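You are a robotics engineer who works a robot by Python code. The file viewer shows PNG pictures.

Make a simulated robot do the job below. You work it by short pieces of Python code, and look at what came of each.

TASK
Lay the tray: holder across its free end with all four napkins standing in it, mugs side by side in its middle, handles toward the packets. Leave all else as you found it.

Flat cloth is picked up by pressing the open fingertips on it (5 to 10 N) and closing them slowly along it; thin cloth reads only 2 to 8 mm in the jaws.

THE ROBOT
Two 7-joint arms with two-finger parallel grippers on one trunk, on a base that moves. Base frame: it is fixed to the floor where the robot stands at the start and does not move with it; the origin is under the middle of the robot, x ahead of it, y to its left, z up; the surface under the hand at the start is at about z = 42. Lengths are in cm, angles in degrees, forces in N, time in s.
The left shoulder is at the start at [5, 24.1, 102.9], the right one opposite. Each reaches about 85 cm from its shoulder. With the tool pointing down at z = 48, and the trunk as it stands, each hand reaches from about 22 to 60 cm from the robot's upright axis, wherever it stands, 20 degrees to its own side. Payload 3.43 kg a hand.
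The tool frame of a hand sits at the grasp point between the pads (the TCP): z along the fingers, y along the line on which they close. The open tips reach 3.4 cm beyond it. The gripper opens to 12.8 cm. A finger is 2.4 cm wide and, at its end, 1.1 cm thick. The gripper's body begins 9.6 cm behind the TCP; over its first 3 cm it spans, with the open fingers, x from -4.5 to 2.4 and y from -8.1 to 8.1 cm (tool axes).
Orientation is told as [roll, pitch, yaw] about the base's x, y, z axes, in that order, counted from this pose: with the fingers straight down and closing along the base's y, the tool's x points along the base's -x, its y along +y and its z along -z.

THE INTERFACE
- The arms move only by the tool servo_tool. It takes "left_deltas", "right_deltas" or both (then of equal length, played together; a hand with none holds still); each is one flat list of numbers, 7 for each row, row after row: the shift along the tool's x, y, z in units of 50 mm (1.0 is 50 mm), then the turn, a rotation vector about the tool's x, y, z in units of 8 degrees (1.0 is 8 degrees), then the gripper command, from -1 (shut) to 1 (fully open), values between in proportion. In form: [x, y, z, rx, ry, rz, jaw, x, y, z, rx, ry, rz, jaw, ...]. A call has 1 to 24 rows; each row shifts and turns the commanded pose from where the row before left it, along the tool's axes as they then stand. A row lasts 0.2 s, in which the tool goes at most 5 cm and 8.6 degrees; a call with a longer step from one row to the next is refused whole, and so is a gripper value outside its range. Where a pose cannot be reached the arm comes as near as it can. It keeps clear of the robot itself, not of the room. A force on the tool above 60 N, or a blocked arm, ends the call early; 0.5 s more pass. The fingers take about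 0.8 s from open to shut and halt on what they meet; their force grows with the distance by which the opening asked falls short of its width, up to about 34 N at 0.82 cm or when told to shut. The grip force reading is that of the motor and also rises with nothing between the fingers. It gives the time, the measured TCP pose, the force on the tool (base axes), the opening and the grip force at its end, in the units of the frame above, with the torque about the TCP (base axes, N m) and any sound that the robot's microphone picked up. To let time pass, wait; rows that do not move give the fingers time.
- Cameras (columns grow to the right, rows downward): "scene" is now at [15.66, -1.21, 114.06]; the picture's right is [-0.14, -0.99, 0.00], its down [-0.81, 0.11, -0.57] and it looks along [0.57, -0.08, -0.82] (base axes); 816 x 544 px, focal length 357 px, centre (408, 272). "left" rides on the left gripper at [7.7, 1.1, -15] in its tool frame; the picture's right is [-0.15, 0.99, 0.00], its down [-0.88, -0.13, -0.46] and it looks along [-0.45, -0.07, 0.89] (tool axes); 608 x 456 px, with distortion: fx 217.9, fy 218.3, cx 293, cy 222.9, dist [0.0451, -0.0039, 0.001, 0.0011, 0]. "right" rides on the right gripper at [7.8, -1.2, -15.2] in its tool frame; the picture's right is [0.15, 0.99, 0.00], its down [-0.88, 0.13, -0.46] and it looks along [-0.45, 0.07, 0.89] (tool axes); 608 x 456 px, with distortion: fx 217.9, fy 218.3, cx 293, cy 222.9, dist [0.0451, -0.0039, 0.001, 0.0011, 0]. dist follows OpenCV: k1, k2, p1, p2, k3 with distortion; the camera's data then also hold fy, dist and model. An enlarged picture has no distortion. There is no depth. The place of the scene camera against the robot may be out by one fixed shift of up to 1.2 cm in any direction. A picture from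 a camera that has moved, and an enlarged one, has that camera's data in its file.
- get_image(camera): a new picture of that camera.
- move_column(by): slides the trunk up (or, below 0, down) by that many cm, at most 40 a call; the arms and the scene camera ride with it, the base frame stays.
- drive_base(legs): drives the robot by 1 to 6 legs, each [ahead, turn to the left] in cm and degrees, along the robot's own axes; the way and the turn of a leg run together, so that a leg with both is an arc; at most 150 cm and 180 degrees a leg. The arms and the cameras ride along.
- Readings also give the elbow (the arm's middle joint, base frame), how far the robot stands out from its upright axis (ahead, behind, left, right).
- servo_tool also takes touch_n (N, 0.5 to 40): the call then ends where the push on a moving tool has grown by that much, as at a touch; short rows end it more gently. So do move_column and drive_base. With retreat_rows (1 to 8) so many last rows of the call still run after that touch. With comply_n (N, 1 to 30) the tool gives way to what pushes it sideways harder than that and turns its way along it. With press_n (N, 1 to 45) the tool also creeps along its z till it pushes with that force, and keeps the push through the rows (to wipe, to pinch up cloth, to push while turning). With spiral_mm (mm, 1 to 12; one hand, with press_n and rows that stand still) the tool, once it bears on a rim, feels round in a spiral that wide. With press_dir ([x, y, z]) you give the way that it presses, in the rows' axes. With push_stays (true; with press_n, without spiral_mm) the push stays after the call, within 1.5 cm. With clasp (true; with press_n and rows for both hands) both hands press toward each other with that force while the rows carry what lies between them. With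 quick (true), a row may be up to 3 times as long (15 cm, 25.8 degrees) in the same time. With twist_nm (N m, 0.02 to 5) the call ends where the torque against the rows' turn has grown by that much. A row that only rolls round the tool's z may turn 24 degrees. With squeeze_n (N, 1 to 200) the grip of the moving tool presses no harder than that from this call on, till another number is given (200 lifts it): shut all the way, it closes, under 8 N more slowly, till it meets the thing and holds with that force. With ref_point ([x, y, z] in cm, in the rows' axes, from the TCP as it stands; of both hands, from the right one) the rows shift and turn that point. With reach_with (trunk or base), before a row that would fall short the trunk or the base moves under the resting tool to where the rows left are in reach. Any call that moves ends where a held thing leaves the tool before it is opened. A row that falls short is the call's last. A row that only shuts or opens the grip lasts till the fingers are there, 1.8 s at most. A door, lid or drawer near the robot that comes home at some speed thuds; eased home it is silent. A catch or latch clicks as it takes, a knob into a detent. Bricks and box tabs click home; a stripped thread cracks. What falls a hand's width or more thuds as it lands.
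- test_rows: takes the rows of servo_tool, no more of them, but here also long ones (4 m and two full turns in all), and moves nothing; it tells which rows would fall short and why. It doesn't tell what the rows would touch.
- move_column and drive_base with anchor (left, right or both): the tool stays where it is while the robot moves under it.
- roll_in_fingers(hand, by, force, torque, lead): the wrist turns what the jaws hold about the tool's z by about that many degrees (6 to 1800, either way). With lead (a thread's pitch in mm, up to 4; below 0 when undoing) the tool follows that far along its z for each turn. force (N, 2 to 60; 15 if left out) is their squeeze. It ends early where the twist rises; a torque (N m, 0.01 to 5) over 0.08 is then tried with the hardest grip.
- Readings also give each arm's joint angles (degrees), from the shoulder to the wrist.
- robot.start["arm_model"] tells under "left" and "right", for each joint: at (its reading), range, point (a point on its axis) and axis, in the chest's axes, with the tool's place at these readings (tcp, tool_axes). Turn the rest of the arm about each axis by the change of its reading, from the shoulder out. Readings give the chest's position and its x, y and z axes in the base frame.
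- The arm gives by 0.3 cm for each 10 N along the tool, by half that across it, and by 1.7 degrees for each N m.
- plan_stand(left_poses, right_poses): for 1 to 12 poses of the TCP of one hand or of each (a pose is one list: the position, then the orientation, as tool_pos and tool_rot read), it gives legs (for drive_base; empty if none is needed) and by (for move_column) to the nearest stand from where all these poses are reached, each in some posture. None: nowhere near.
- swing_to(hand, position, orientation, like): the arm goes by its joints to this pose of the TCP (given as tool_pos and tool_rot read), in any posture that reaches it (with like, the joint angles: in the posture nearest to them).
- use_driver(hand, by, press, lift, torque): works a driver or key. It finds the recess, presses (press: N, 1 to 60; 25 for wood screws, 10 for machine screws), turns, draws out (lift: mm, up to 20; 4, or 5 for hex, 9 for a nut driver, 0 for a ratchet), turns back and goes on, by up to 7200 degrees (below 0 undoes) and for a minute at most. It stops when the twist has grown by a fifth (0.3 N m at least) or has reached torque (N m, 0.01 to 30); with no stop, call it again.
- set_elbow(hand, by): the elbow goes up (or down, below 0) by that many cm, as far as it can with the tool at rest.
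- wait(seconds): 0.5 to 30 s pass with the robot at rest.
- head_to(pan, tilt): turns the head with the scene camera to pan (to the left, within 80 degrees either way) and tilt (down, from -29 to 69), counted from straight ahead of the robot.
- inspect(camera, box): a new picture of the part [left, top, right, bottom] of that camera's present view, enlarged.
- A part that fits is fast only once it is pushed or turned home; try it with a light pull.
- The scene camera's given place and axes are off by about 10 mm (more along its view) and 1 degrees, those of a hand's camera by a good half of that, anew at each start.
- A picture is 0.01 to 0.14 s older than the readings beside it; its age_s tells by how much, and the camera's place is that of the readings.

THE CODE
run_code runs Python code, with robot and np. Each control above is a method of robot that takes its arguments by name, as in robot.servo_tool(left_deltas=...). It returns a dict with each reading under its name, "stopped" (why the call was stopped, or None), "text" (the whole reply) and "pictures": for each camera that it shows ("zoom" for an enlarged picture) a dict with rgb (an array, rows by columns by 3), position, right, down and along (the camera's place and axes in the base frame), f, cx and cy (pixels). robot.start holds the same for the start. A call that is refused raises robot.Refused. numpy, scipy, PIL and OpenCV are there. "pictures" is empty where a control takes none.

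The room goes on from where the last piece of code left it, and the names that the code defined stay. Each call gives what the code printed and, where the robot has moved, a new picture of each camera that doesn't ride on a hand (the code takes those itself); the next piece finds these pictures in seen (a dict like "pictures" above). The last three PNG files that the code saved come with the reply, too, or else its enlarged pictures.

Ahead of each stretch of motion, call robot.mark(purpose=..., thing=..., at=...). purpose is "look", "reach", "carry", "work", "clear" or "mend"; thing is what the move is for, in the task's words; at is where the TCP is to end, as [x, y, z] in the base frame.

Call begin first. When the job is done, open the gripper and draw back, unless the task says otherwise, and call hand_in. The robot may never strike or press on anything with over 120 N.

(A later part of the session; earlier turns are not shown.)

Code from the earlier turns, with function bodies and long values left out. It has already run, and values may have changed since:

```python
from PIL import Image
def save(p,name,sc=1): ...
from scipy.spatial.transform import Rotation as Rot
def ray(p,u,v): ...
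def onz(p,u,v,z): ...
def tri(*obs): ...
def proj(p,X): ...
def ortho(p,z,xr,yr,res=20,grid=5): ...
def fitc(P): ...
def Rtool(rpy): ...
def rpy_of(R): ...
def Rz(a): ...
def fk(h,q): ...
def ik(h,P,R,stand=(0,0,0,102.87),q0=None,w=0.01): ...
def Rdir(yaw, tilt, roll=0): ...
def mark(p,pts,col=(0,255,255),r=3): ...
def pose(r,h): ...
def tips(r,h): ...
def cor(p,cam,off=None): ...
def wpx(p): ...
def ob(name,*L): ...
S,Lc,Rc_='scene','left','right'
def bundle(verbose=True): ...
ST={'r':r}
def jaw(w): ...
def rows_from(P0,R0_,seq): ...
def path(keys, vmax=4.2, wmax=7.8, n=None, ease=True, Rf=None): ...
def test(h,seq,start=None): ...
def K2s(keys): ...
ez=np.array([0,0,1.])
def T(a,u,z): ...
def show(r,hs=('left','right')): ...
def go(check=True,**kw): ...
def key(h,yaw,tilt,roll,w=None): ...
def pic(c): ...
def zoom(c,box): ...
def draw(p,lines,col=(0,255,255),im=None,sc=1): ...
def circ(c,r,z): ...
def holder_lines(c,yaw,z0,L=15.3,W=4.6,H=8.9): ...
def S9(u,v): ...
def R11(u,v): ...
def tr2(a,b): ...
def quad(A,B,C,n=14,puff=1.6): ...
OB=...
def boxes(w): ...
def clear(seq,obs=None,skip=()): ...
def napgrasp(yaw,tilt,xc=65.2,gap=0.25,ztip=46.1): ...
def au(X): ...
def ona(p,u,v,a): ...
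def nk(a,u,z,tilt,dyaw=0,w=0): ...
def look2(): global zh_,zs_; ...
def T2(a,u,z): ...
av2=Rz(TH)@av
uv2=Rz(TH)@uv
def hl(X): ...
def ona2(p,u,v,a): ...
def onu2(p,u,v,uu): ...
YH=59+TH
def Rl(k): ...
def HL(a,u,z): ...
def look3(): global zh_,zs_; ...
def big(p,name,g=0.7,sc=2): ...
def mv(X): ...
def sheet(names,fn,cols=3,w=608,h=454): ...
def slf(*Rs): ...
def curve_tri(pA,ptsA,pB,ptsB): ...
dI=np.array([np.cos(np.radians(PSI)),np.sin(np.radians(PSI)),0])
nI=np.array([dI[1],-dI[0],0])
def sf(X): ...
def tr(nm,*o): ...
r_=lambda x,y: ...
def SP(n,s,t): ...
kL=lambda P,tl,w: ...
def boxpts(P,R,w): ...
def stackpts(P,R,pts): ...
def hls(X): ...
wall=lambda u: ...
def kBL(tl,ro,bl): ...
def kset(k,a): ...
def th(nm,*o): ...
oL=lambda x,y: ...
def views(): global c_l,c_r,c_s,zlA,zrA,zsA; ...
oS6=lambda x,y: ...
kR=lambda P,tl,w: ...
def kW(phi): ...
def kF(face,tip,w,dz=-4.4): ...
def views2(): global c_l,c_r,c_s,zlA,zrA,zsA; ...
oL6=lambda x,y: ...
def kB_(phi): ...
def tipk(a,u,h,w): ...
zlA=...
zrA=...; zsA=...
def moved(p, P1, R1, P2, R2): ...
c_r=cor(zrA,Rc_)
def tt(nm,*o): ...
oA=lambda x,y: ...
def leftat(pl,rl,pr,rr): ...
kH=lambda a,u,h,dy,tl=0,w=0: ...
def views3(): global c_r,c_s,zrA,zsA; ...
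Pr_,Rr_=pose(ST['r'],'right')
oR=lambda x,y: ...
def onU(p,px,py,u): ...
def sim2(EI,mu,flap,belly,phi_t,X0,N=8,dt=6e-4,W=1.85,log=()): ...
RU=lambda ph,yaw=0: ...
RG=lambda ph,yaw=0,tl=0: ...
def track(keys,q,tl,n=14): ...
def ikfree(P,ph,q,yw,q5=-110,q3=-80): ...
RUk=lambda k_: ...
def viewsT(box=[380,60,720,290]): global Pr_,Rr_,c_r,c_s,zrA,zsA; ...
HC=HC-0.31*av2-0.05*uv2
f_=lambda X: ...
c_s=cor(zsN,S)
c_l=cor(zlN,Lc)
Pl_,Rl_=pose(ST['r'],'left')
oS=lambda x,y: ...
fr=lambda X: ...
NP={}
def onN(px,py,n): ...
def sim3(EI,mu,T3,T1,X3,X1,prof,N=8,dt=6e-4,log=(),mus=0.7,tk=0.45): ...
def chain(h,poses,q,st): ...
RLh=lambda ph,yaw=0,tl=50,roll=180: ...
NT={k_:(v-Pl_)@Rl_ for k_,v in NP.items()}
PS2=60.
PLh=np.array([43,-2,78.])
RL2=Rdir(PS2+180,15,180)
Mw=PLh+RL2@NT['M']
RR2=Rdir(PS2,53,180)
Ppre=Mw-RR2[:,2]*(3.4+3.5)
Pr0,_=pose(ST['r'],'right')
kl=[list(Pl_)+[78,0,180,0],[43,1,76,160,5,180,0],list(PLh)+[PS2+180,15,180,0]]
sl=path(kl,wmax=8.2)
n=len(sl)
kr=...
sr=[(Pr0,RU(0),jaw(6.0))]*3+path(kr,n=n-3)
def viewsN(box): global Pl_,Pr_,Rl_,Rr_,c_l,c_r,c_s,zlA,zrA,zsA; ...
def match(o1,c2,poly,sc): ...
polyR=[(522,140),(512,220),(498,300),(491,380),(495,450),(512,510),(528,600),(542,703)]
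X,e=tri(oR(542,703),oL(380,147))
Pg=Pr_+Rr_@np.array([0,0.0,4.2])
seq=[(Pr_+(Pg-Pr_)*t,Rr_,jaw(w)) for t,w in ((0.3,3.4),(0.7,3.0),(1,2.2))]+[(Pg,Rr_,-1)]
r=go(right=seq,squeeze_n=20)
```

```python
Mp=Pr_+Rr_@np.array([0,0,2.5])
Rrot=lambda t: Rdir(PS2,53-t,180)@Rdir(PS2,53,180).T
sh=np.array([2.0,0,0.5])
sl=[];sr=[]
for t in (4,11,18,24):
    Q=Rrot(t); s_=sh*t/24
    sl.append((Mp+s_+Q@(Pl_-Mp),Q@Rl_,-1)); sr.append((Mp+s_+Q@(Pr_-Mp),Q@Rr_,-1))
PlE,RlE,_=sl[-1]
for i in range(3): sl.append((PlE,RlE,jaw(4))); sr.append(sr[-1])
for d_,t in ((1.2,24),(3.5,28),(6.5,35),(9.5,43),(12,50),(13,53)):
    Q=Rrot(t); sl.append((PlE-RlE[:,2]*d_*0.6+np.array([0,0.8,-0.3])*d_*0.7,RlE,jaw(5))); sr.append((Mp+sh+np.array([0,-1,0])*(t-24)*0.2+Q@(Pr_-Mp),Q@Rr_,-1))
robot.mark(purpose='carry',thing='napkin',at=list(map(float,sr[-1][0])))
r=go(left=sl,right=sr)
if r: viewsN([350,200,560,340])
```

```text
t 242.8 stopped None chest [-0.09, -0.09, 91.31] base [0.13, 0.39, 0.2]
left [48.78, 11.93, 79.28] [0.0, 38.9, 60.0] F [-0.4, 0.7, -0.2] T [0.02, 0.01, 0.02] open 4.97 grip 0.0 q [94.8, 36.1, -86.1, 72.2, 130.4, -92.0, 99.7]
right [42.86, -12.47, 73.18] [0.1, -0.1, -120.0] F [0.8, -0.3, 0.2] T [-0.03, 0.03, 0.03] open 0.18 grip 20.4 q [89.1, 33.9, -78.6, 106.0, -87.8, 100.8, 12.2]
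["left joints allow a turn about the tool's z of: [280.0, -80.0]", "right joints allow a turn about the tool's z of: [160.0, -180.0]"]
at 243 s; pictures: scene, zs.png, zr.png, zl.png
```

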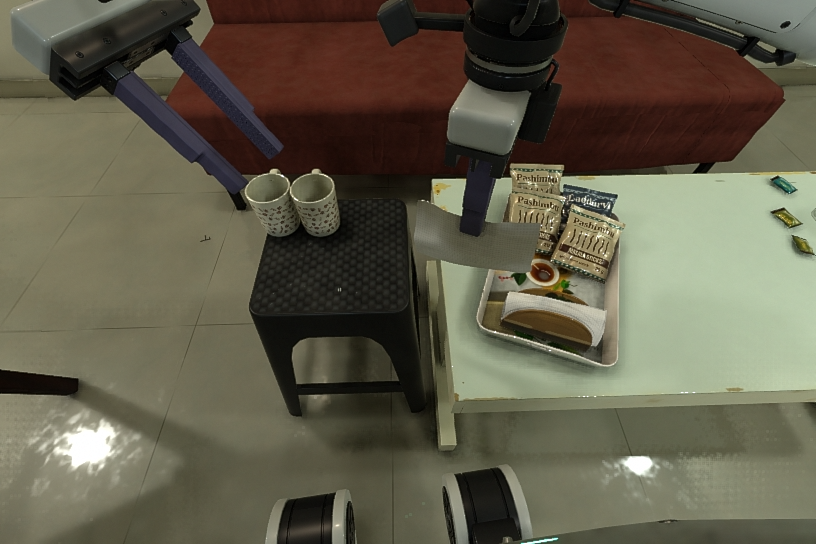

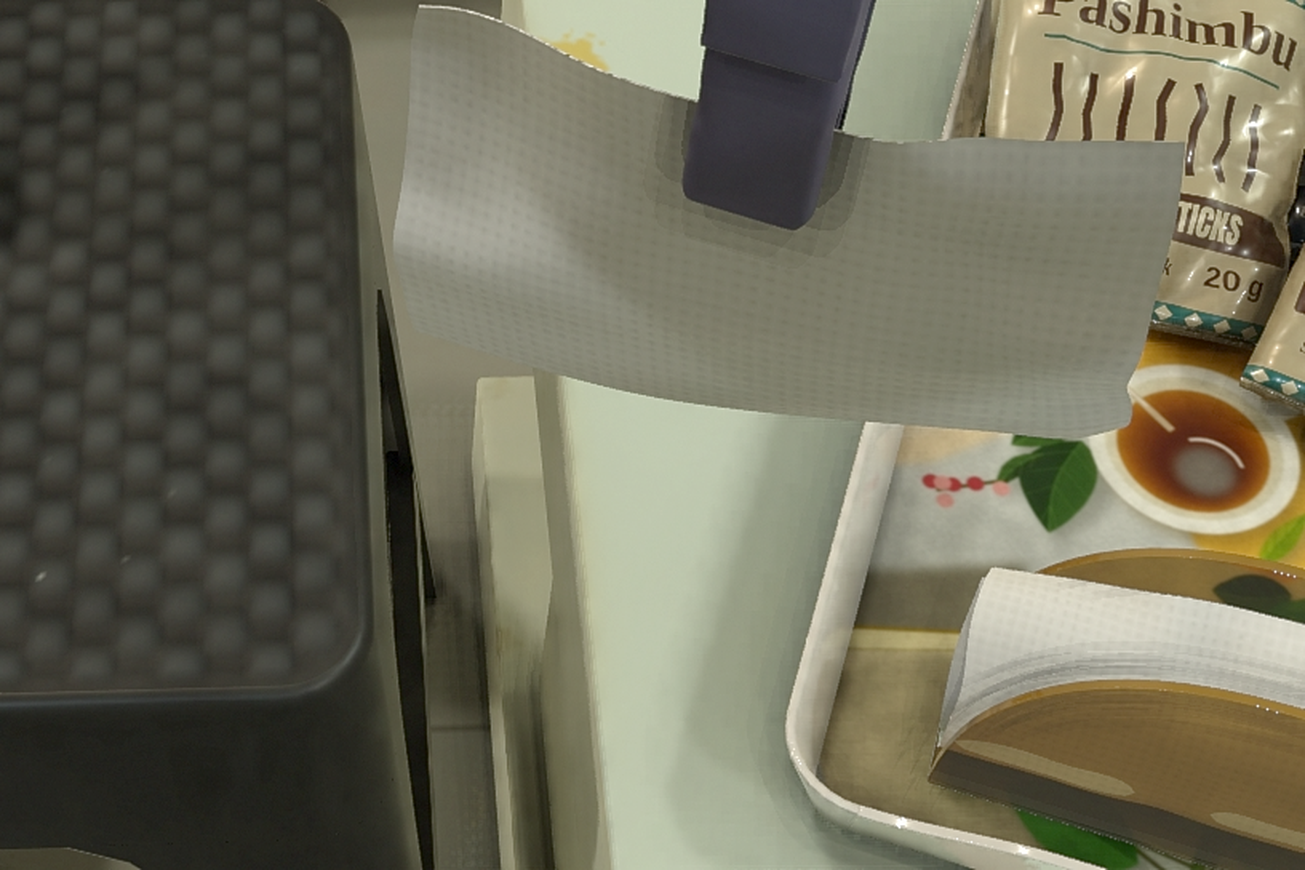

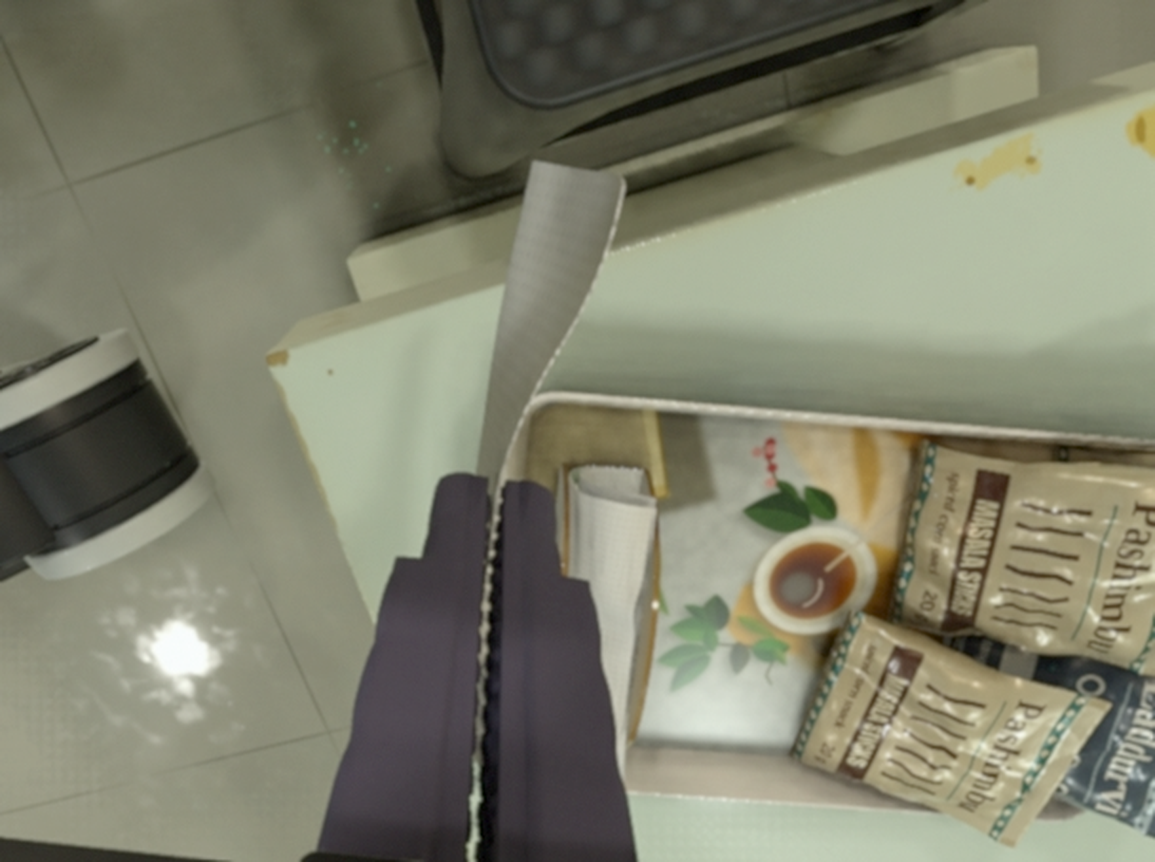

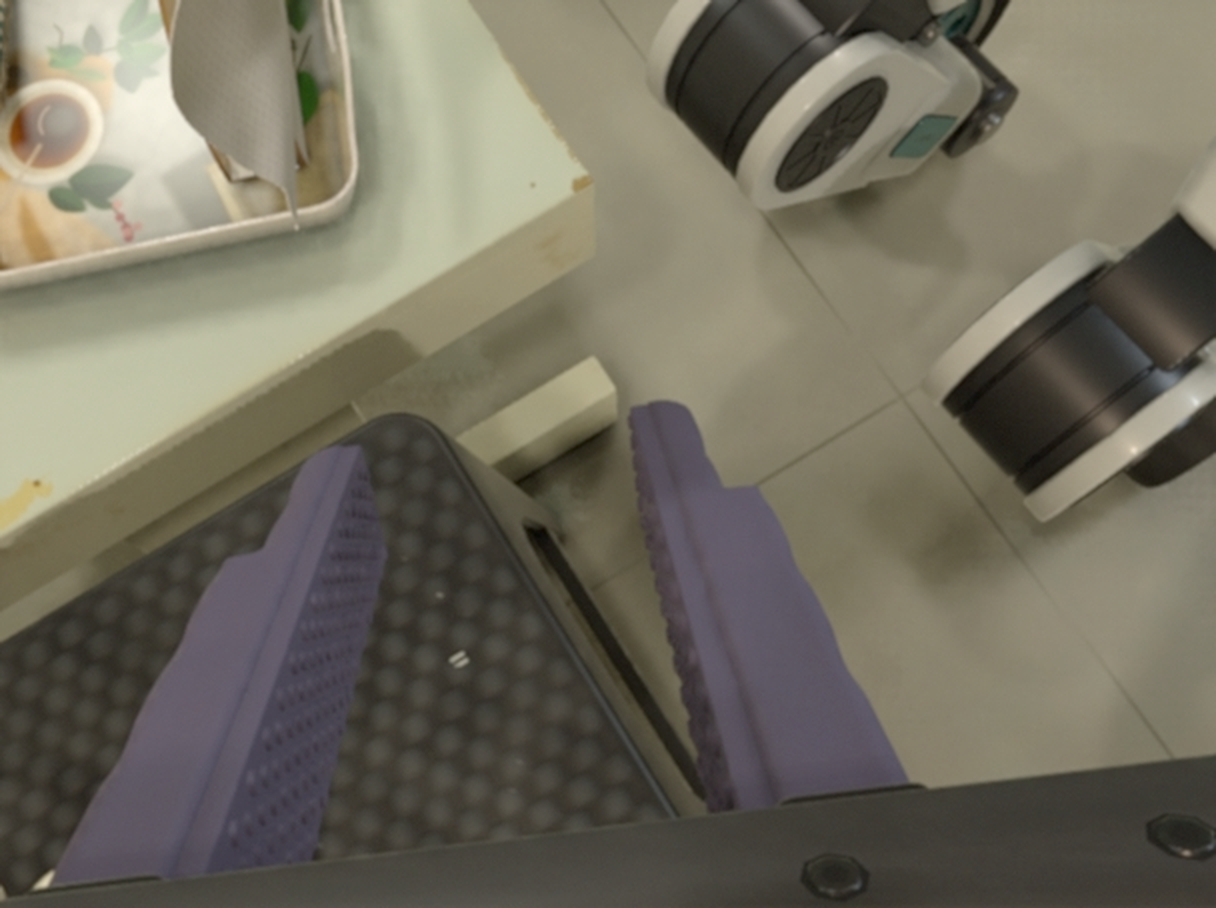

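```python
viewsN([390,180,570,300])
zlA=zoom('left',[215,70,315,170]); big(zlA,'zl.png',0.7,2); c_l=cor(zlA,Lc)
```

```text
at 243 s; pictures: zs.png, zr.png, zl.png
```

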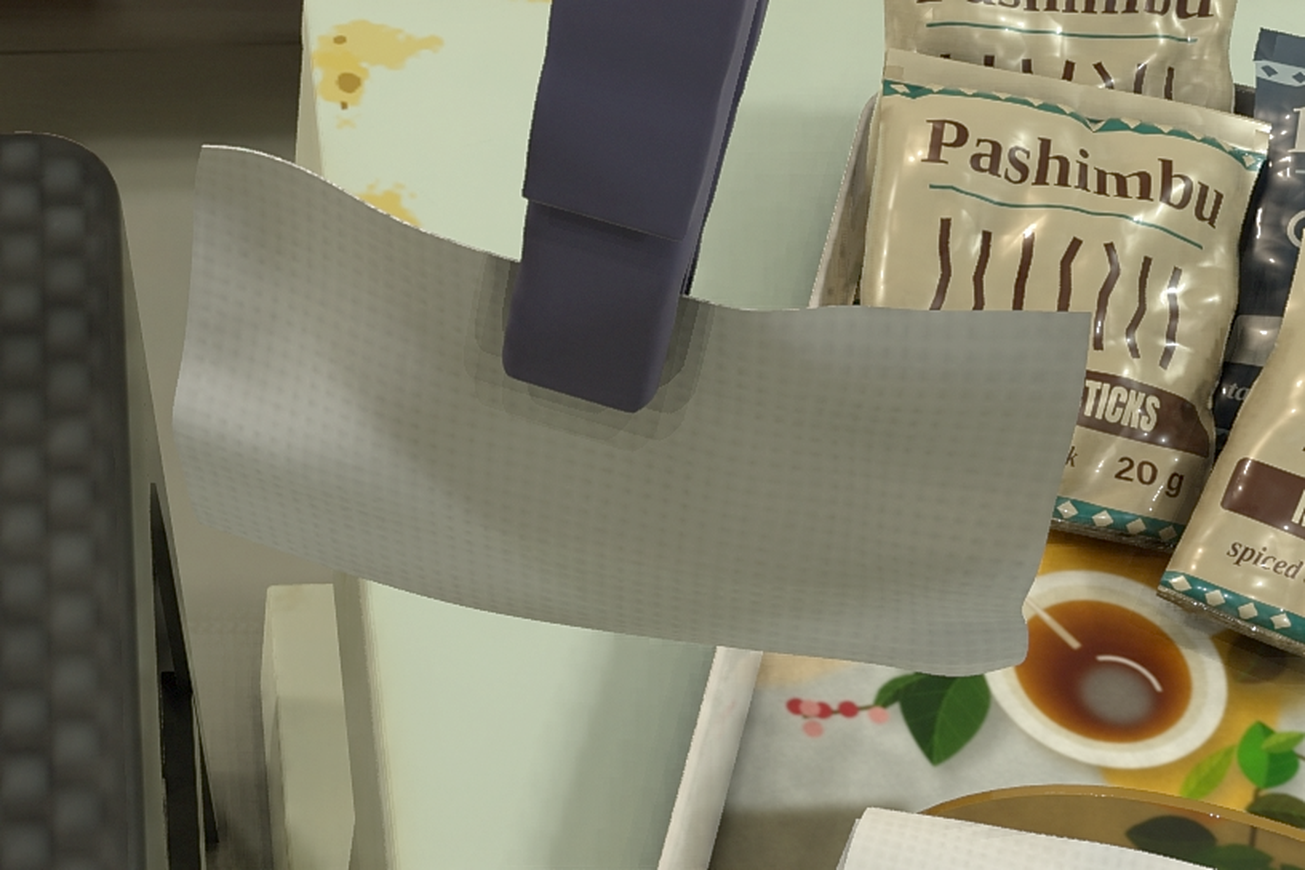

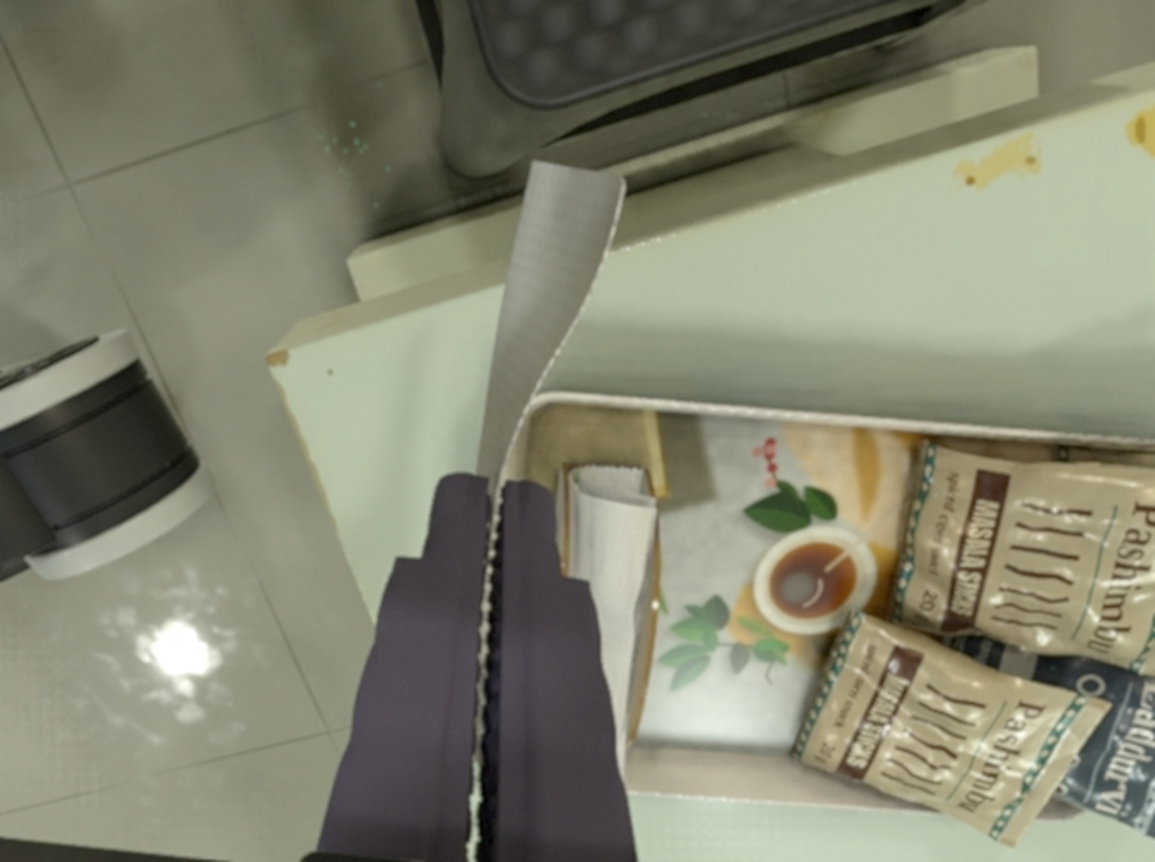

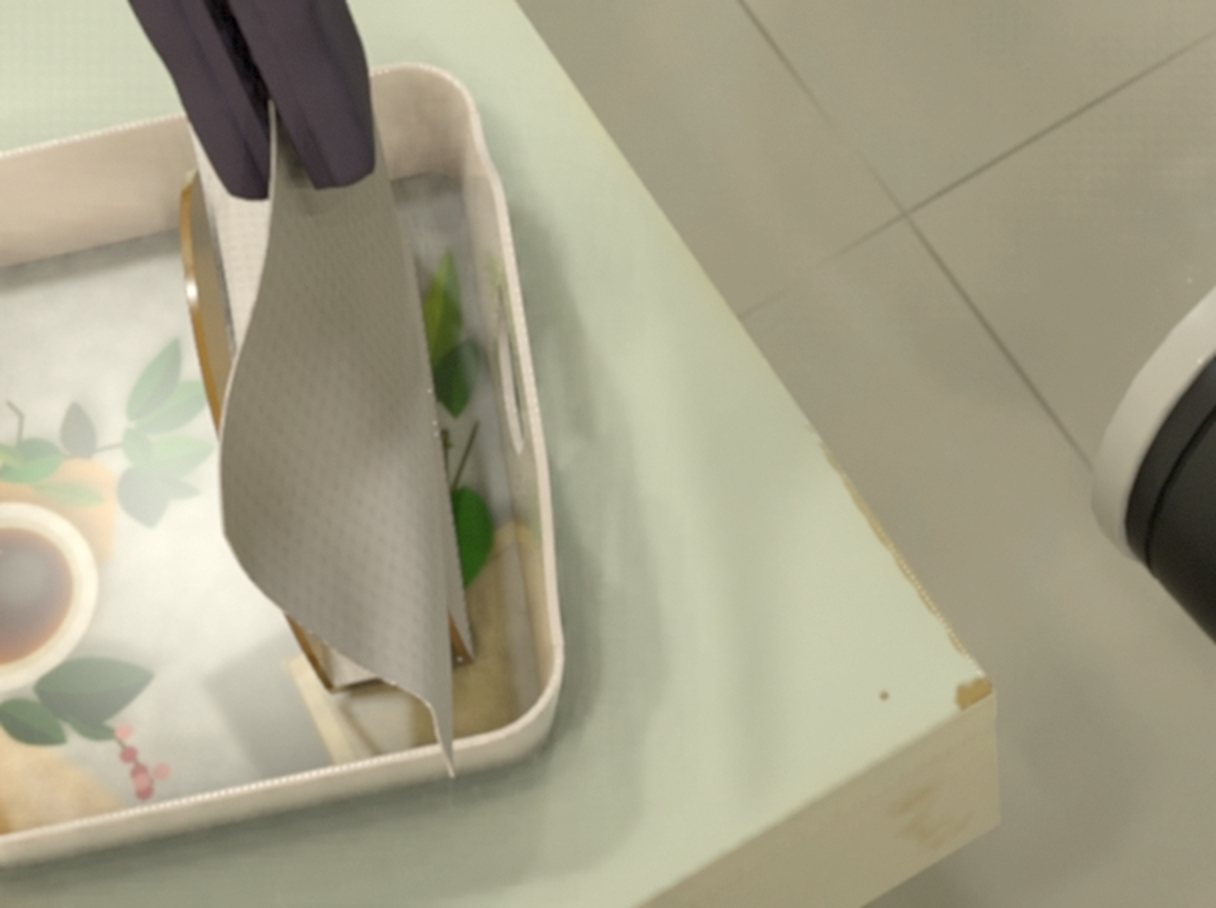

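```python
tt('A',oS(202,146),oR(622,177),oL(228,545)); tt('B',oS(203,520),oR(533,161),oL(453,775))
for nm,p_ in (('D',(1092,313)),('C',(1024,660)),('botmid',(600,632))):
    o=np.array(c_s['position']); d=ray(c_s,p_[0]/1.6,p_[1]/1.6); d=d[1] if isinstance(d,tuple) else d
    print(nm,[((o+d*((y_-(o-Pr_)@Rr_[:,1])/(d@Rr_[:,1]))-Pr_)@Rr_).round(1).tolist() for y_ in (-1,0,1,2,3)])
print(Rr_.round(2))
# left grip on the holder's end: clearance
for tl,u_,h_ in ((50,5.5,7.2),(50,5.3,6.8),(45,5.2,7.2),(55,5.6,6.6)):
    R=RLh(0,0,tl,0); P=HL(0,u_,h_); print(tl,u_,h_,'tips',hl(P+3.4*R[:,2]),clear([(P,R,jaw(6.0))],skip=('holder',)))
print(hls(OB['rim']).round(1)[np.argsort(hls(OB['rim'])[:,0])][:40:3].tolist())
```

```text
A tool [7.49 1.4  3.03] holder [-4.12 23.29 28.04] [0.11, 0.15, 0.11]
B tool [ 6.93  0.16 11.54] holder [-5.38 22.8  19.53] [0.23, 0.33, 0.23]
D [[-6.9, -1.0, -1.2], [-7.0, -0.0, -0.3], [-7.1, 1.0, 0.7], [-7.2, 2.0, 1.6], [-7.3, 3.0, 2.6]]
C [[-8.1, -1.0, 6.5], [-8.3, -0.0, 7.8], [-8.4, 1.0, 9.0], [-8.5, 2.0, 10.2], [-8.7, 3.0, 11.5]]
botmid [[-1.3, -1.0, 9.3], [-1.2, -0.0, 10.7], [-1.1, 1.0, 12.0], [-1.0, 2.0, 13.3], [-1.0, 3.0, 14.7]]
[[ 0.5   0.87  0.  ]
 [ 0.87 -0.5  -0.  ]
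 [-0.    0.   -1.  ]]
50 5.5 7.2 tips [0.   2.9  5.01] {'packets': (12.11, 'tip+1', 0), 'rim': (1.09, 'tip-1', 0), 'table': (4.2, 'tip-1', 0), 'stool': (4.05, 'cam', 0), 'mugs': (15.88, 'wrist', 0)}
50 5.3 6.8 tips [-0.    2.7   4.61] {'packets': (11.99, 'tip+1', 0), 'rim': (0.82, 'fing-1', 0), 'table': (3.8, 'tip-1', 0), 'stool': (3.75, 'cam', 0), 'mugs': (15.85, 'wrist', 0)}
45 5.2 7.2 tips [-0.   2.8  4.8] {'packets': (12.08, 'tip+1', 0), 'rim': (1.09, 'tip-1', 0), 'table': (4.05, 'tip-1', 0), 'stool': (5.64, 'cam', 0), 'mugs': (16.76, 'cam', 0)}
55 5.6 6.6 tips [0.   2.81 4.65] {'packets': (11.99, 'tip+1', 0), 'rim': (0.57, 'fing-1', 0), 'table': (3.77, 'tip-1', 0), 'stool': (2.09, 'cam', 0), 'mugs': (13.49, 'wrist', 0)}
[[-5.2, -5.7, 5.2], [-5.2, -9.2, 3.4], [-5.2, 4.8, 5.2], [-5.2, -10.2, 3.4], [-5.2, 10.3, 3.4], [-5.2, 1.3, 5.2], [-5.2, -2.7, 5.2], [-5.2, 2.8, 5.2], [-5.2, 3.8, 5.2], [-5.2, -11.2, 3.4], [-5.2, 5.8, 5.2], [-5.2, 5.3, 5.2], [-5.2, 11.3, 3.4], [-5.2, -1.2, 5.2]]
at 243 s; pictures: none, as the robot has not moved
```

```python
B0=np.array([0.13,0.39,0]); HD=-55.
Pw=HL(0,12.5,17.5); Ppre=B0+Rz(-HD)@(Pw-B0)
kl=[list(Pl_)+[-120,39,180,5],[46.5,22,71,-95,44,260,6],list(Ppre)+[YH-180-HD,48,360,6.2]]
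sl=path(kl,wmax=8.3); print(len(sl),Ppre.round(1))
sr=path([list(Pr_)+[60,0,180,0],[38,-25,73,75,0,180,0]],n=len(sl))
print(clear(sl,skip=('holder',)))
print(clear([(B0+Rz(a_)@(sl[-1][0]-B0),Rz(a_)@sl[-1][1],sl[-1][2]) for a_ in np.linspace(0,HD,20)]))
robot.mark(purpose='reach',thing='holder',at=list(map(float,Pw)))
r=go(left=sl,right=sr)
if r:
    r=robot.drive_base(legs=[[0,HD]]); ST['r']=r; show(r,['left','right'])
    r=robot.head_to(pan=14,tilt=52); ST['r']=r
    print(hl(np.array(r['left_tool_pos'])))
```

```text
20 [42.1 27.9 59.6]
{'packets': (50.04, 'tip-1', 0), 'rim': (40.95, 'tip-1', 0), 'table': (38.64, 'tip-1', 19), 'stool': (12.31, 'tip+1', 19), 'mugs': (19.64, 'tip+1', 14)}
{'packets': (18.06, 'tip+1', 19), 'rim': (10.02, 'tip-1', 19), 'table': (14.43, 'tip+1', 16), 'stool': (10.83, 'tip+1', 3), 'holder': (9.05, 'tip-1', 19), 'mugs': (8.69, 'cam', 15)}
t 247.9 stopped None chest [0.07, -0.04, 91.57] base [0.13, 0.39, 0.2]
left [42.03, 28.04, 59.64] [-0.2, -47.9, -61.2] F [-0.2, -0.3, 0.0] T [-0.02, 0.02, 0.02] open 6.2 grip 0.1 q [42.4, 83.9, -70.5, 110.5, 123.2, -32.1, -66.4]
right [37.85, -24.96, 72.97] [0.1, 0.2, -105.3] F [-0.1, 0.0, 0.9] T [0.03, 0.03, -0.08] open 0.18 grip 19.8 q [85.7, 60.0, -74.7, 121.7, -85.8, 100.7, -13.0]
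["left joints allow a turn about the tool's z of: [100.0, -240.0]", "right joints allow a turn about the tool's z of: [180.0, -160.0]"]
t 250.8 stopped None chest [0.08, -0.04, 91.57] base [0.02, -0.37, -53.8]
left [47.48, -17.62, 59.55] [-0.1, -48.0, -115.5] F [0.4, 0.0, 0.0] T [-0.01, 0.03, -0.02] open 6.2 grip 0.0 q [42.4, 83.6, -70.3, 110.0, 123.6, -32.8, -67.1]
right [2.25, -45.32, 72.96] [0.1, 0.2, -158.9] F [-0.2, -0.4, -0.2] T [0.01, -0.01, 0.06] open 0.18 grip 20.4 q [85.6, 60.0, -74.7, 121.7, -85.9, 100.7, -13.0]
[ 0.45 13.33 17.45]
at 252 s; pictures: scene
```

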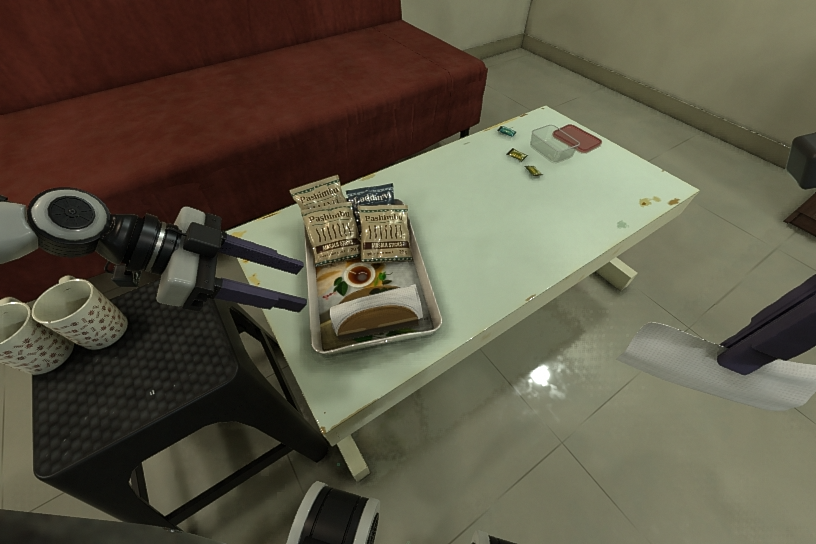

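```python
print(ST['r']['text'])
pl=pic('left'); big(pl,'l.png',0.7,2)
zsA=zoom('scene',[290,250,460,365]); big(zsA,'zs.png',0.6,1.6); c_s=cor(zsA,S)
```

```text
t: 252.1
left_tool_pos: [47.47, -17.64, 59.55]
left_tool_rot: [-0.1, -48.0, -115.5]
left_ft_force: [0.7, 0.2, -0.4]
left_torque: [-0.02, 0.02, -0.05]
left_opening: 6.2
left_gripper_force: 0.0
left_joint angles: [42.4, 83.6, -70.3, 110.0, 123.6, -32.7, -67.1]
left_elbow: [49.61, 24.94, 88.08]
right_tool_pos: [2.22, -45.33, 72.96]
right_tool_rot: [0.1, 0.2, -159.0]
right_ft_force: [-0.5, 0.6, 0.6]
right_torque: [0.03, 0.03, 0.03]
right_opening: 0.18
right_gripper_force: 20.8
right_joint angles: [85.6, 60.0, -74.7, 121.7, -85.9, 100.7, -13.0]
right_elbow: [-27.18, -47.34, 91.13]
trunk travel left (down, up): [-8.7, 31.4]
robot x, y, heading: [0.02, -0.37, -53.9]
stands out: [47.4, 28.0, 60.8, 56.5]
chest position: [0.07, -0.04, 91.57]
chest axes: [[0.5897, -0.8076, 0.0], [0.8076, 0.5897, 0.0], [0.0, 0.0, 1.0]]
head pan, tilt: [13.9, 52.0]
at 252 s; pictures: l.png, zs.png
```

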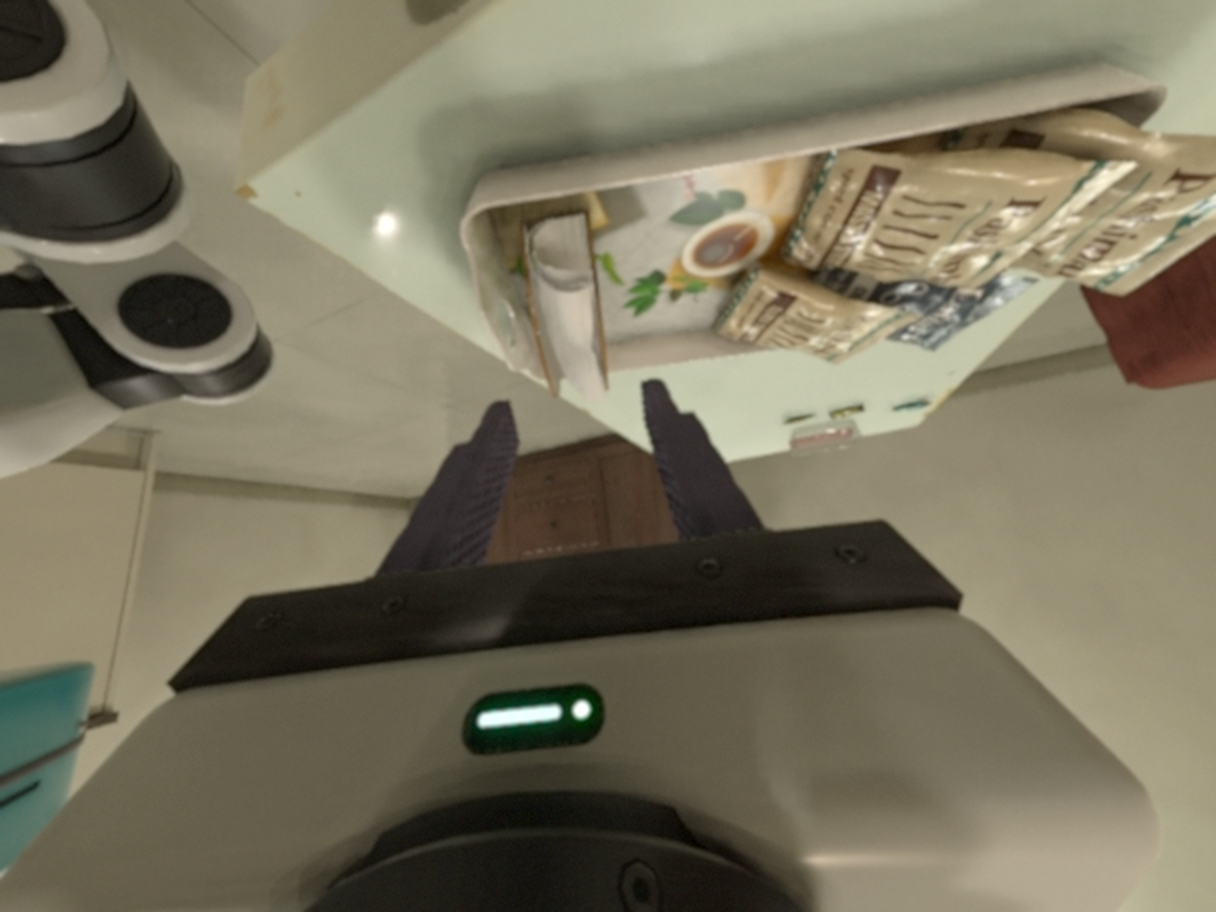

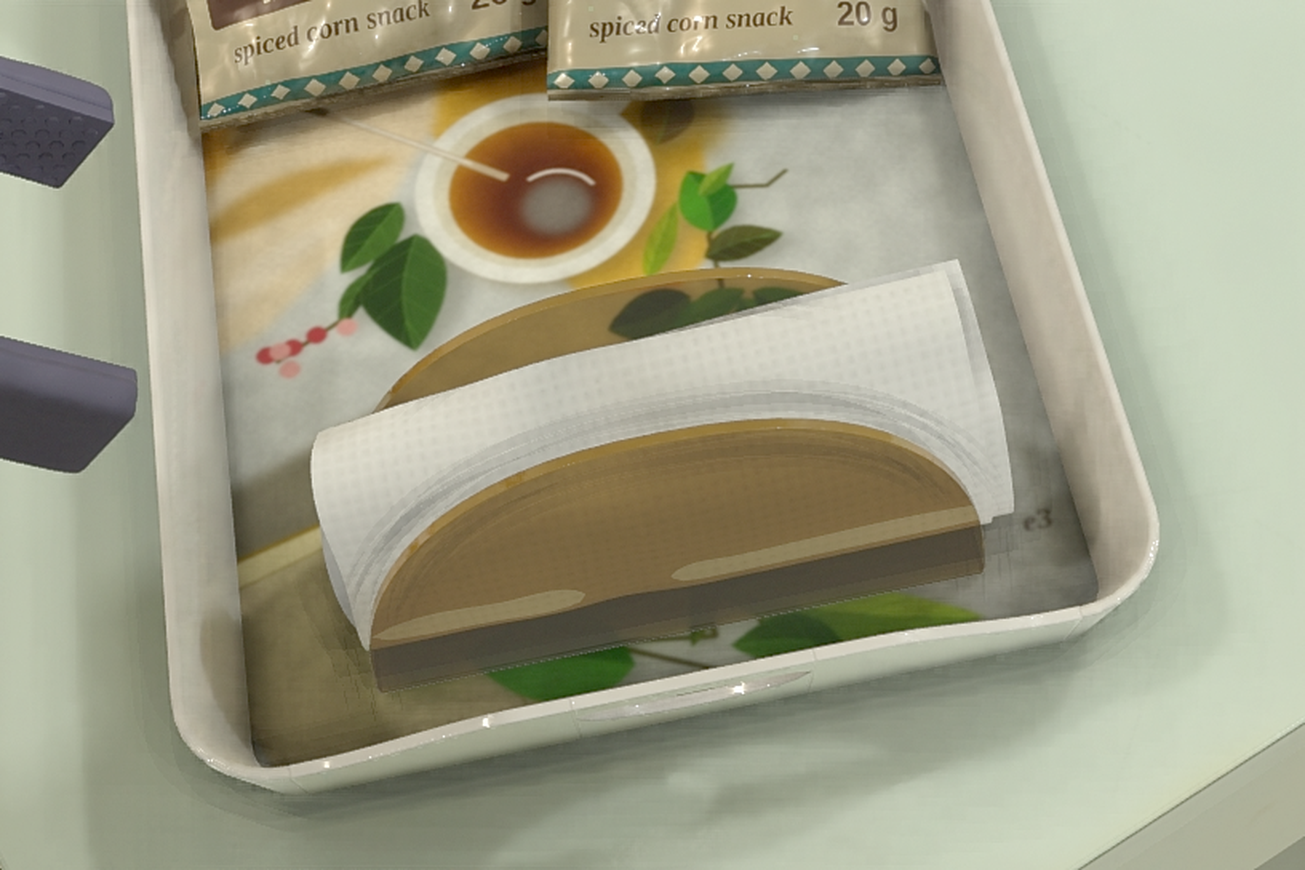

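```python
for nm,(x,y) in dict(L=(381,692),R=(984,572)).items(): print(nm,hl(onz(c_s,x/1.6,y/1.6,42.1)))
zlA=zoom('left',[230,90,350,210]); c_l=cor(zlA,Lc); Pl_,Rl_=pose(ST['r'],'left')
uu=np.linspace(-7.6,7.6,40)
def hmodel(f=HL): return [np.array([f(a,u,0) for u in (-7.6,7.6)]+[f(a,u,wall(u*0.9999)) for u in uu[::-1]]+[f(a,-7.6,0)]) for a in (-2.15,2.15)]
def over(c,name,curves,g=0.7,sc=2):
    im=Image.fromarray((255*(c['rgb']/255)**g).astype(np.uint8)); im=im.resize((int(im.width*sc),int(im.height*sc)),Image.LANCZOS)
    from PIL import ImageDraw
    d=ImageDraw.Draw(im)
    for C_ in curves:
        V=C_-np.array(c['position']); z=V@c['along']; x=(c['cx']+c['f']*(V@c['right'])/z)*sc; y=(c['cy']+c['f']*(V@c['down'])/z)*sc
        d.line(list(zip(x,y)),fill=(255,0,0),width=1)
    im.save(name)
over(c_l,'zl.png',hmodel()); over(c_s,'zs.png',hmodel(),0.6,1.6)
```

```text
L [-1.87  8.    0.  ]
R [-1.92 -7.21  0.  ]
at 252 s; pictures: zl.png, zs.png
```

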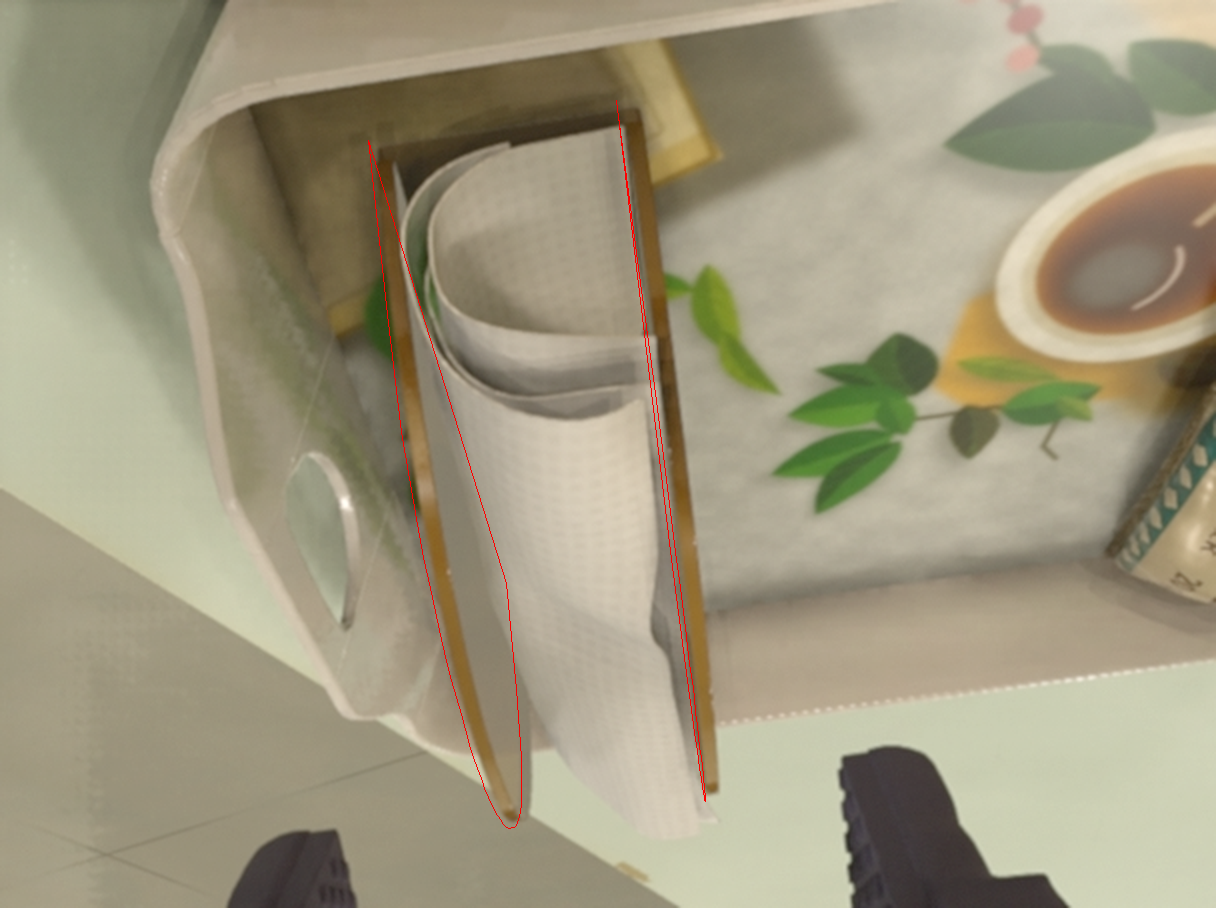

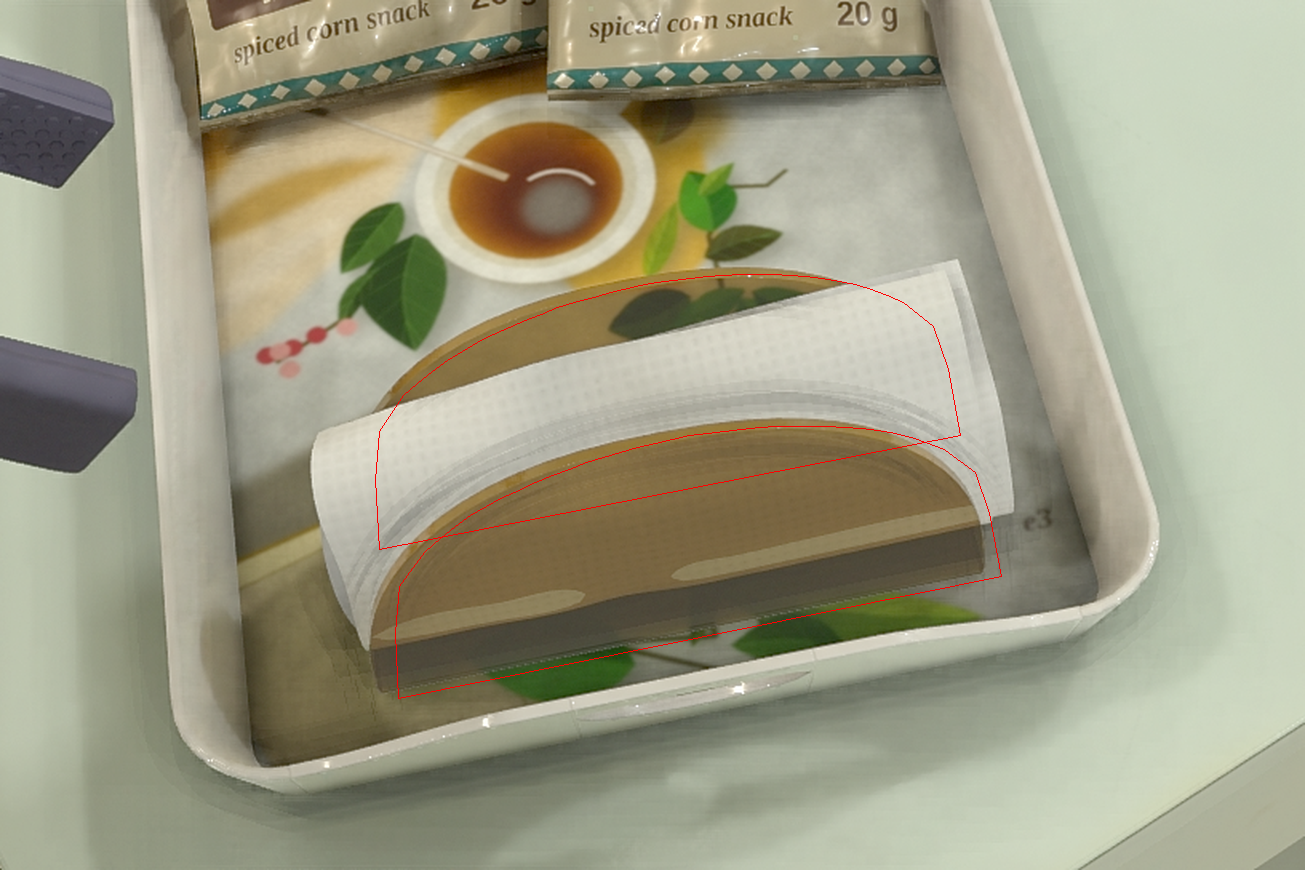

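```python
HC=HC+0.2*av2+0.1*uv2
MH=np.stack([av2,uv2,ez],1)
Hrot=lambda ph,yw: Rz(yw)@Rot.from_rotvec(-uv2*np.radians(ph)).as_matrix()@MH   # holder axes (a,u,h) in the base frame
GLp=np.array([0,5.4,7.1]); GLR=MH.T@Rdir(YH-180,48,0); GRR=MH.T@Rdir(YH,0,180)
Lpose=lambda O,ph,yw:(np.array(O)+Hrot(ph,yw)@GLp,Hrot(ph,yw)@GLR)
# right tool over the holder: tips at (a,u,h), leaning by 'lean' (tips toward the far wall if positive)
def Rpose(O,ph,yw,a,u,h,lean=0,dy=0):
    R=Hrot(ph,yw)@Rz(dy)@Rot.from_euler('y',-lean,degrees=True).as_matrix()@GRR
    return np.array(O)+Hrot(ph,yw)@np.array([a,u,h])-3.4*R[:,2],R
st2=(0.07,-0.04,-53.9,91.57); qL=np.array(ST['r']['left_joint angles']); qR=np.array(ST['r']['right_joint angles'])
for O,yw in (([44,-38,61],10),([42,-40,60],0)):
    print(O,yw,'L'); chain('left',[Lpose(HC,0,0),Lpose(HC+[0,0,8],10,0),Lpose(O,50,yw),Lpose(np.add(O,[0,0,2]),80,yw),Lpose(np.add(O,[0,0,3]),107,yw),Lpose(O,45,yw),Lpose(np.add(O,[-6,2,-5]),0,yw)],qL,st2)
    print('R'); chain('right',[Rpose(O,45,yw,-1,0,20,-30),Rpose(O,45,yw,0.8,0,15,0),Rpose(O,45,yw,0.8,0,10,10),Rpose(np.add(O,[-6,2,-5]),0,yw,0.6,0,7,15),Rpose(np.add(O,[-6,2,-5]),0,yw,0,0,14,0)],qR,st2)
    chain('right',[Rpose(HC,0,0,0.6,0,7,15),Rpose(HC,0,0,0,0,14,0)],qR,st2)
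```

```text
[44, -38, 61] 10 L
    [44.0, -25.0, 49.0] [41.0, 63.0, -78.0, 96.0, 113.0, -24.0, -64.0] 0.0 [50.0, 17.0, 80.0]
    [43.0, -24.0, 57.0] [43.0, 72.0, -74.0, 115.0, 82.0, -22.0, -35.0] 0.01 [51.0, 21.0, 84.0]
    [40.0, -31.0, 66.0] [23.0, 50.0, -53.0, 132.0, -3.0, -56.0, 1.0] 0.0 [46.0, 16.0, 73.0]
    [39.0, -31.0, 64.0] [14.0, 45.0, -62.0, 124.0, -50.0, -55.0, 4.0] 0.0 [43.0, 17.0, 69.0]
    [39.0, -31.0, 62.0] [17.0, 41.0, -72.0, 105.0, -86.0, -60.0, 15.0] 0.0 [42.0, 15.0, 68.0]
    [41.0, -31.0, 66.0] [38.0, 56.0, -66.0, 131.0, 3.0, -55.0, 12.0] 0.0 [50.0, 15.0, 77.0]
    [40.0, -31.0, 63.0] [41.0, 59.0, -57.0, 118.0, 66.0, -43.0, -2.0] 0.0 [51.0, 15.0, 79.0]
R
    [29.0, -34.0, 78.0] [94.0, 13.0, -78.0, 99.0, -96.0, 92.0, -42.0] 0.0 [-3.0, -46.0, 94.0]
    [32.0, -34.0, 75.0] [81.0, 23.0, -82.0, 119.0, -133.0, 74.0, -30.0] 0.0 [-8.0, -48.0, 87.0]
    [35.0, -35.0, 71.0] [72.0, 23.0, -86.0, 116.0, -154.0, 64.0, -26.0] 0.0 [-8.0, -47.0, 83.0]
    [38.0, -36.0, 66.0] [76.0, -0.0, -76.0, 75.0, -116.0, 87.0, -56.0] 0.0 [3.0, -41.0, 85.0]
    [38.0, -36.0, 73.0] [87.0, -14.0, -71.0, 47.0, -106.0, 103.0, -68.0] 0.0 [9.0, -37.0, 91.0]
    [41.0, -29.0, 52.0] [71.0, -14.0, -98.0, 58.0, -116.0, 68.0, -39.0] 0.01 [8.0, -35.0, 82.0]
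    [41.0, -29.0, 60.0] [79.0, -21.0, -90.0, 43.0, -100.0, 84.0, -53.0] 1.03 [10.0, -33.0, 86.0]
[42, -40, 60] 0 L
    [44.0, -25.0, 49.0] [41.0, 63.0, -78.0, 96.0, 113.0, -24.0, -64.0] 0.0 [50.0, 17.0, 80.0]
    [43.0, -24.0, 57.0] [43.0, 72.0, -74.0, 115.0, 82.0, -22.0, -35.0] 0.01 [51.0, 21.0, 84.0]
    [40.0, -33.0, 65.0] [21.0, 51.0, -48.0, 127.0, 8.0, -43.0, -12.0] 0.0 [46.0, 17.0, 73.0]
    [38.0, -32.0, 63.0] [0.0, 40.0, -42.0, 121.0, -45.0, -31.0, -7.0] 0.0 [39.0, 20.0, 67.0]
    [38.0, -32.0, 61.0] [11.0, 41.0, -62.0, 101.0, -99.0, -45.0, 29.0] 0.0 [41.0, 17.0, 68.0]
    [40.0, -33.0, 65.0] [48.0, 59.0, -76.0, 126.0, 8.0, -41.0, 10.0] 0.01 [51.0, 14.0, 80.0]
    [38.0, -33.0, 62.0] [48.0, 54.0, -63.0, 109.0, 81.0, -43.0, -21.0] 0.01 [51.0, 12.0, 79.0]
R
    [28.0, -33.0, 77.0] [94.0, 13.0, -79.0, 102.0, -97.0, 93.0, -29.0] 0.0 [-3.0, -46.0, 94.0]
    [31.0, -34.0, 74.0] [84.0, 20.0, -87.0, 121.0, -138.0, 81.0, -15.0] 0.0 [-6.0, -47.0, 89.0]
    [34.0, -36.0, 70.0] [76.0, 20.0, -94.0, 117.0, -159.0, 73.0, -10.0] 0.0 [-6.0, -47.0, 84.0]
    [36.0, -38.0, 65.0] [77.0, 4.0, -78.0, 78.0, -116.0, 87.0, -45.0] 0.0 [1.0, -43.0, 85.0]
    [36.0, -38.0, 72.0] [86.0, -8.0, -72.0, 54.0, -104.0, 102.0, -58.0] 0.0 [7.0, -39.0, 90.0]
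    [41.0, -29.0, 52.0] [71.0, -14.0, -98.0, 58.0, -116.0, 68.0, -39.0] 0.01 [8.0, -35.0, 82.0]
    [41.0, -29.0, 60.0] [79.0, -21.0, -90.0, 43.0, -100.0, 84.0, -53.0] 1.03 [10.0, -33.0, 86.0]
at 252 s; pictures: none, as the robot has not moved
```

```python
Pg,Rg=Lpose(HC,0,0)
kl=[list(Pl_)+[-115.5,48,360,6.3],list(HL(0.05,8.9,11.0))+[YH-180,48,360,6.4],list(Pg)+[YH-180,48,360,6.4]]
sl=path(kl,vmax=2.6); print(len(sl),clear(sl,skip=('holder',)))
sl+= [(Pg,Rg,-1)]
robot.mark(purpose='reach',thing='holder',at=list(map(float,Pg)))
r=go(left=sl,squeeze_n=30)
def viewsL(box):
    global zsA,zlA,c_s,c_l,Pr_,Rr_,Pl_,Rl_
    zsA=zoom('scene',box); big(zsA,'zs.png',0.6,1.6); zlA=zoom('left',[200,100,400,290]); big(zlA,'zl.png',0.7,2)
    c_s=cor(zsA,S); c_l=cor(zlA,Lc); Pr_,Rr_=pose(ST['r'],'right'); Pl_,Rl_=pose(ST['r'],'left')
if r: viewsL([290,250,460,365])
```

```text
7 {'packets': (11.72, 'tip+1', 6), 'rim': (1.09, 'tip-1', 5), 'table': (4.04, 'tip-1', 6), 'stool': (4.57, 'cam', 6), 'mugs': (11.57, 'cam', 1)}
t 254.5 stopped None chest [-0.04, 0.06, 90.63] base [0.02, -0.37, -53.9]
left [43.73, -24.63, 49.16] [-0.4, -48.1, -116.2] F [0.2, 0.5, -0.2] T [-0.01, 0.0, -0.02] open 4.51 grip 27.5 q [41.1, 63.6, -76.2, 97.4, 111.2, -25.6, -61.8]
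["left joints allow a turn about the tool's z of: [110.0, -270.0]"]
at 255 s; pictures: scene, zs.png, zl.png
```

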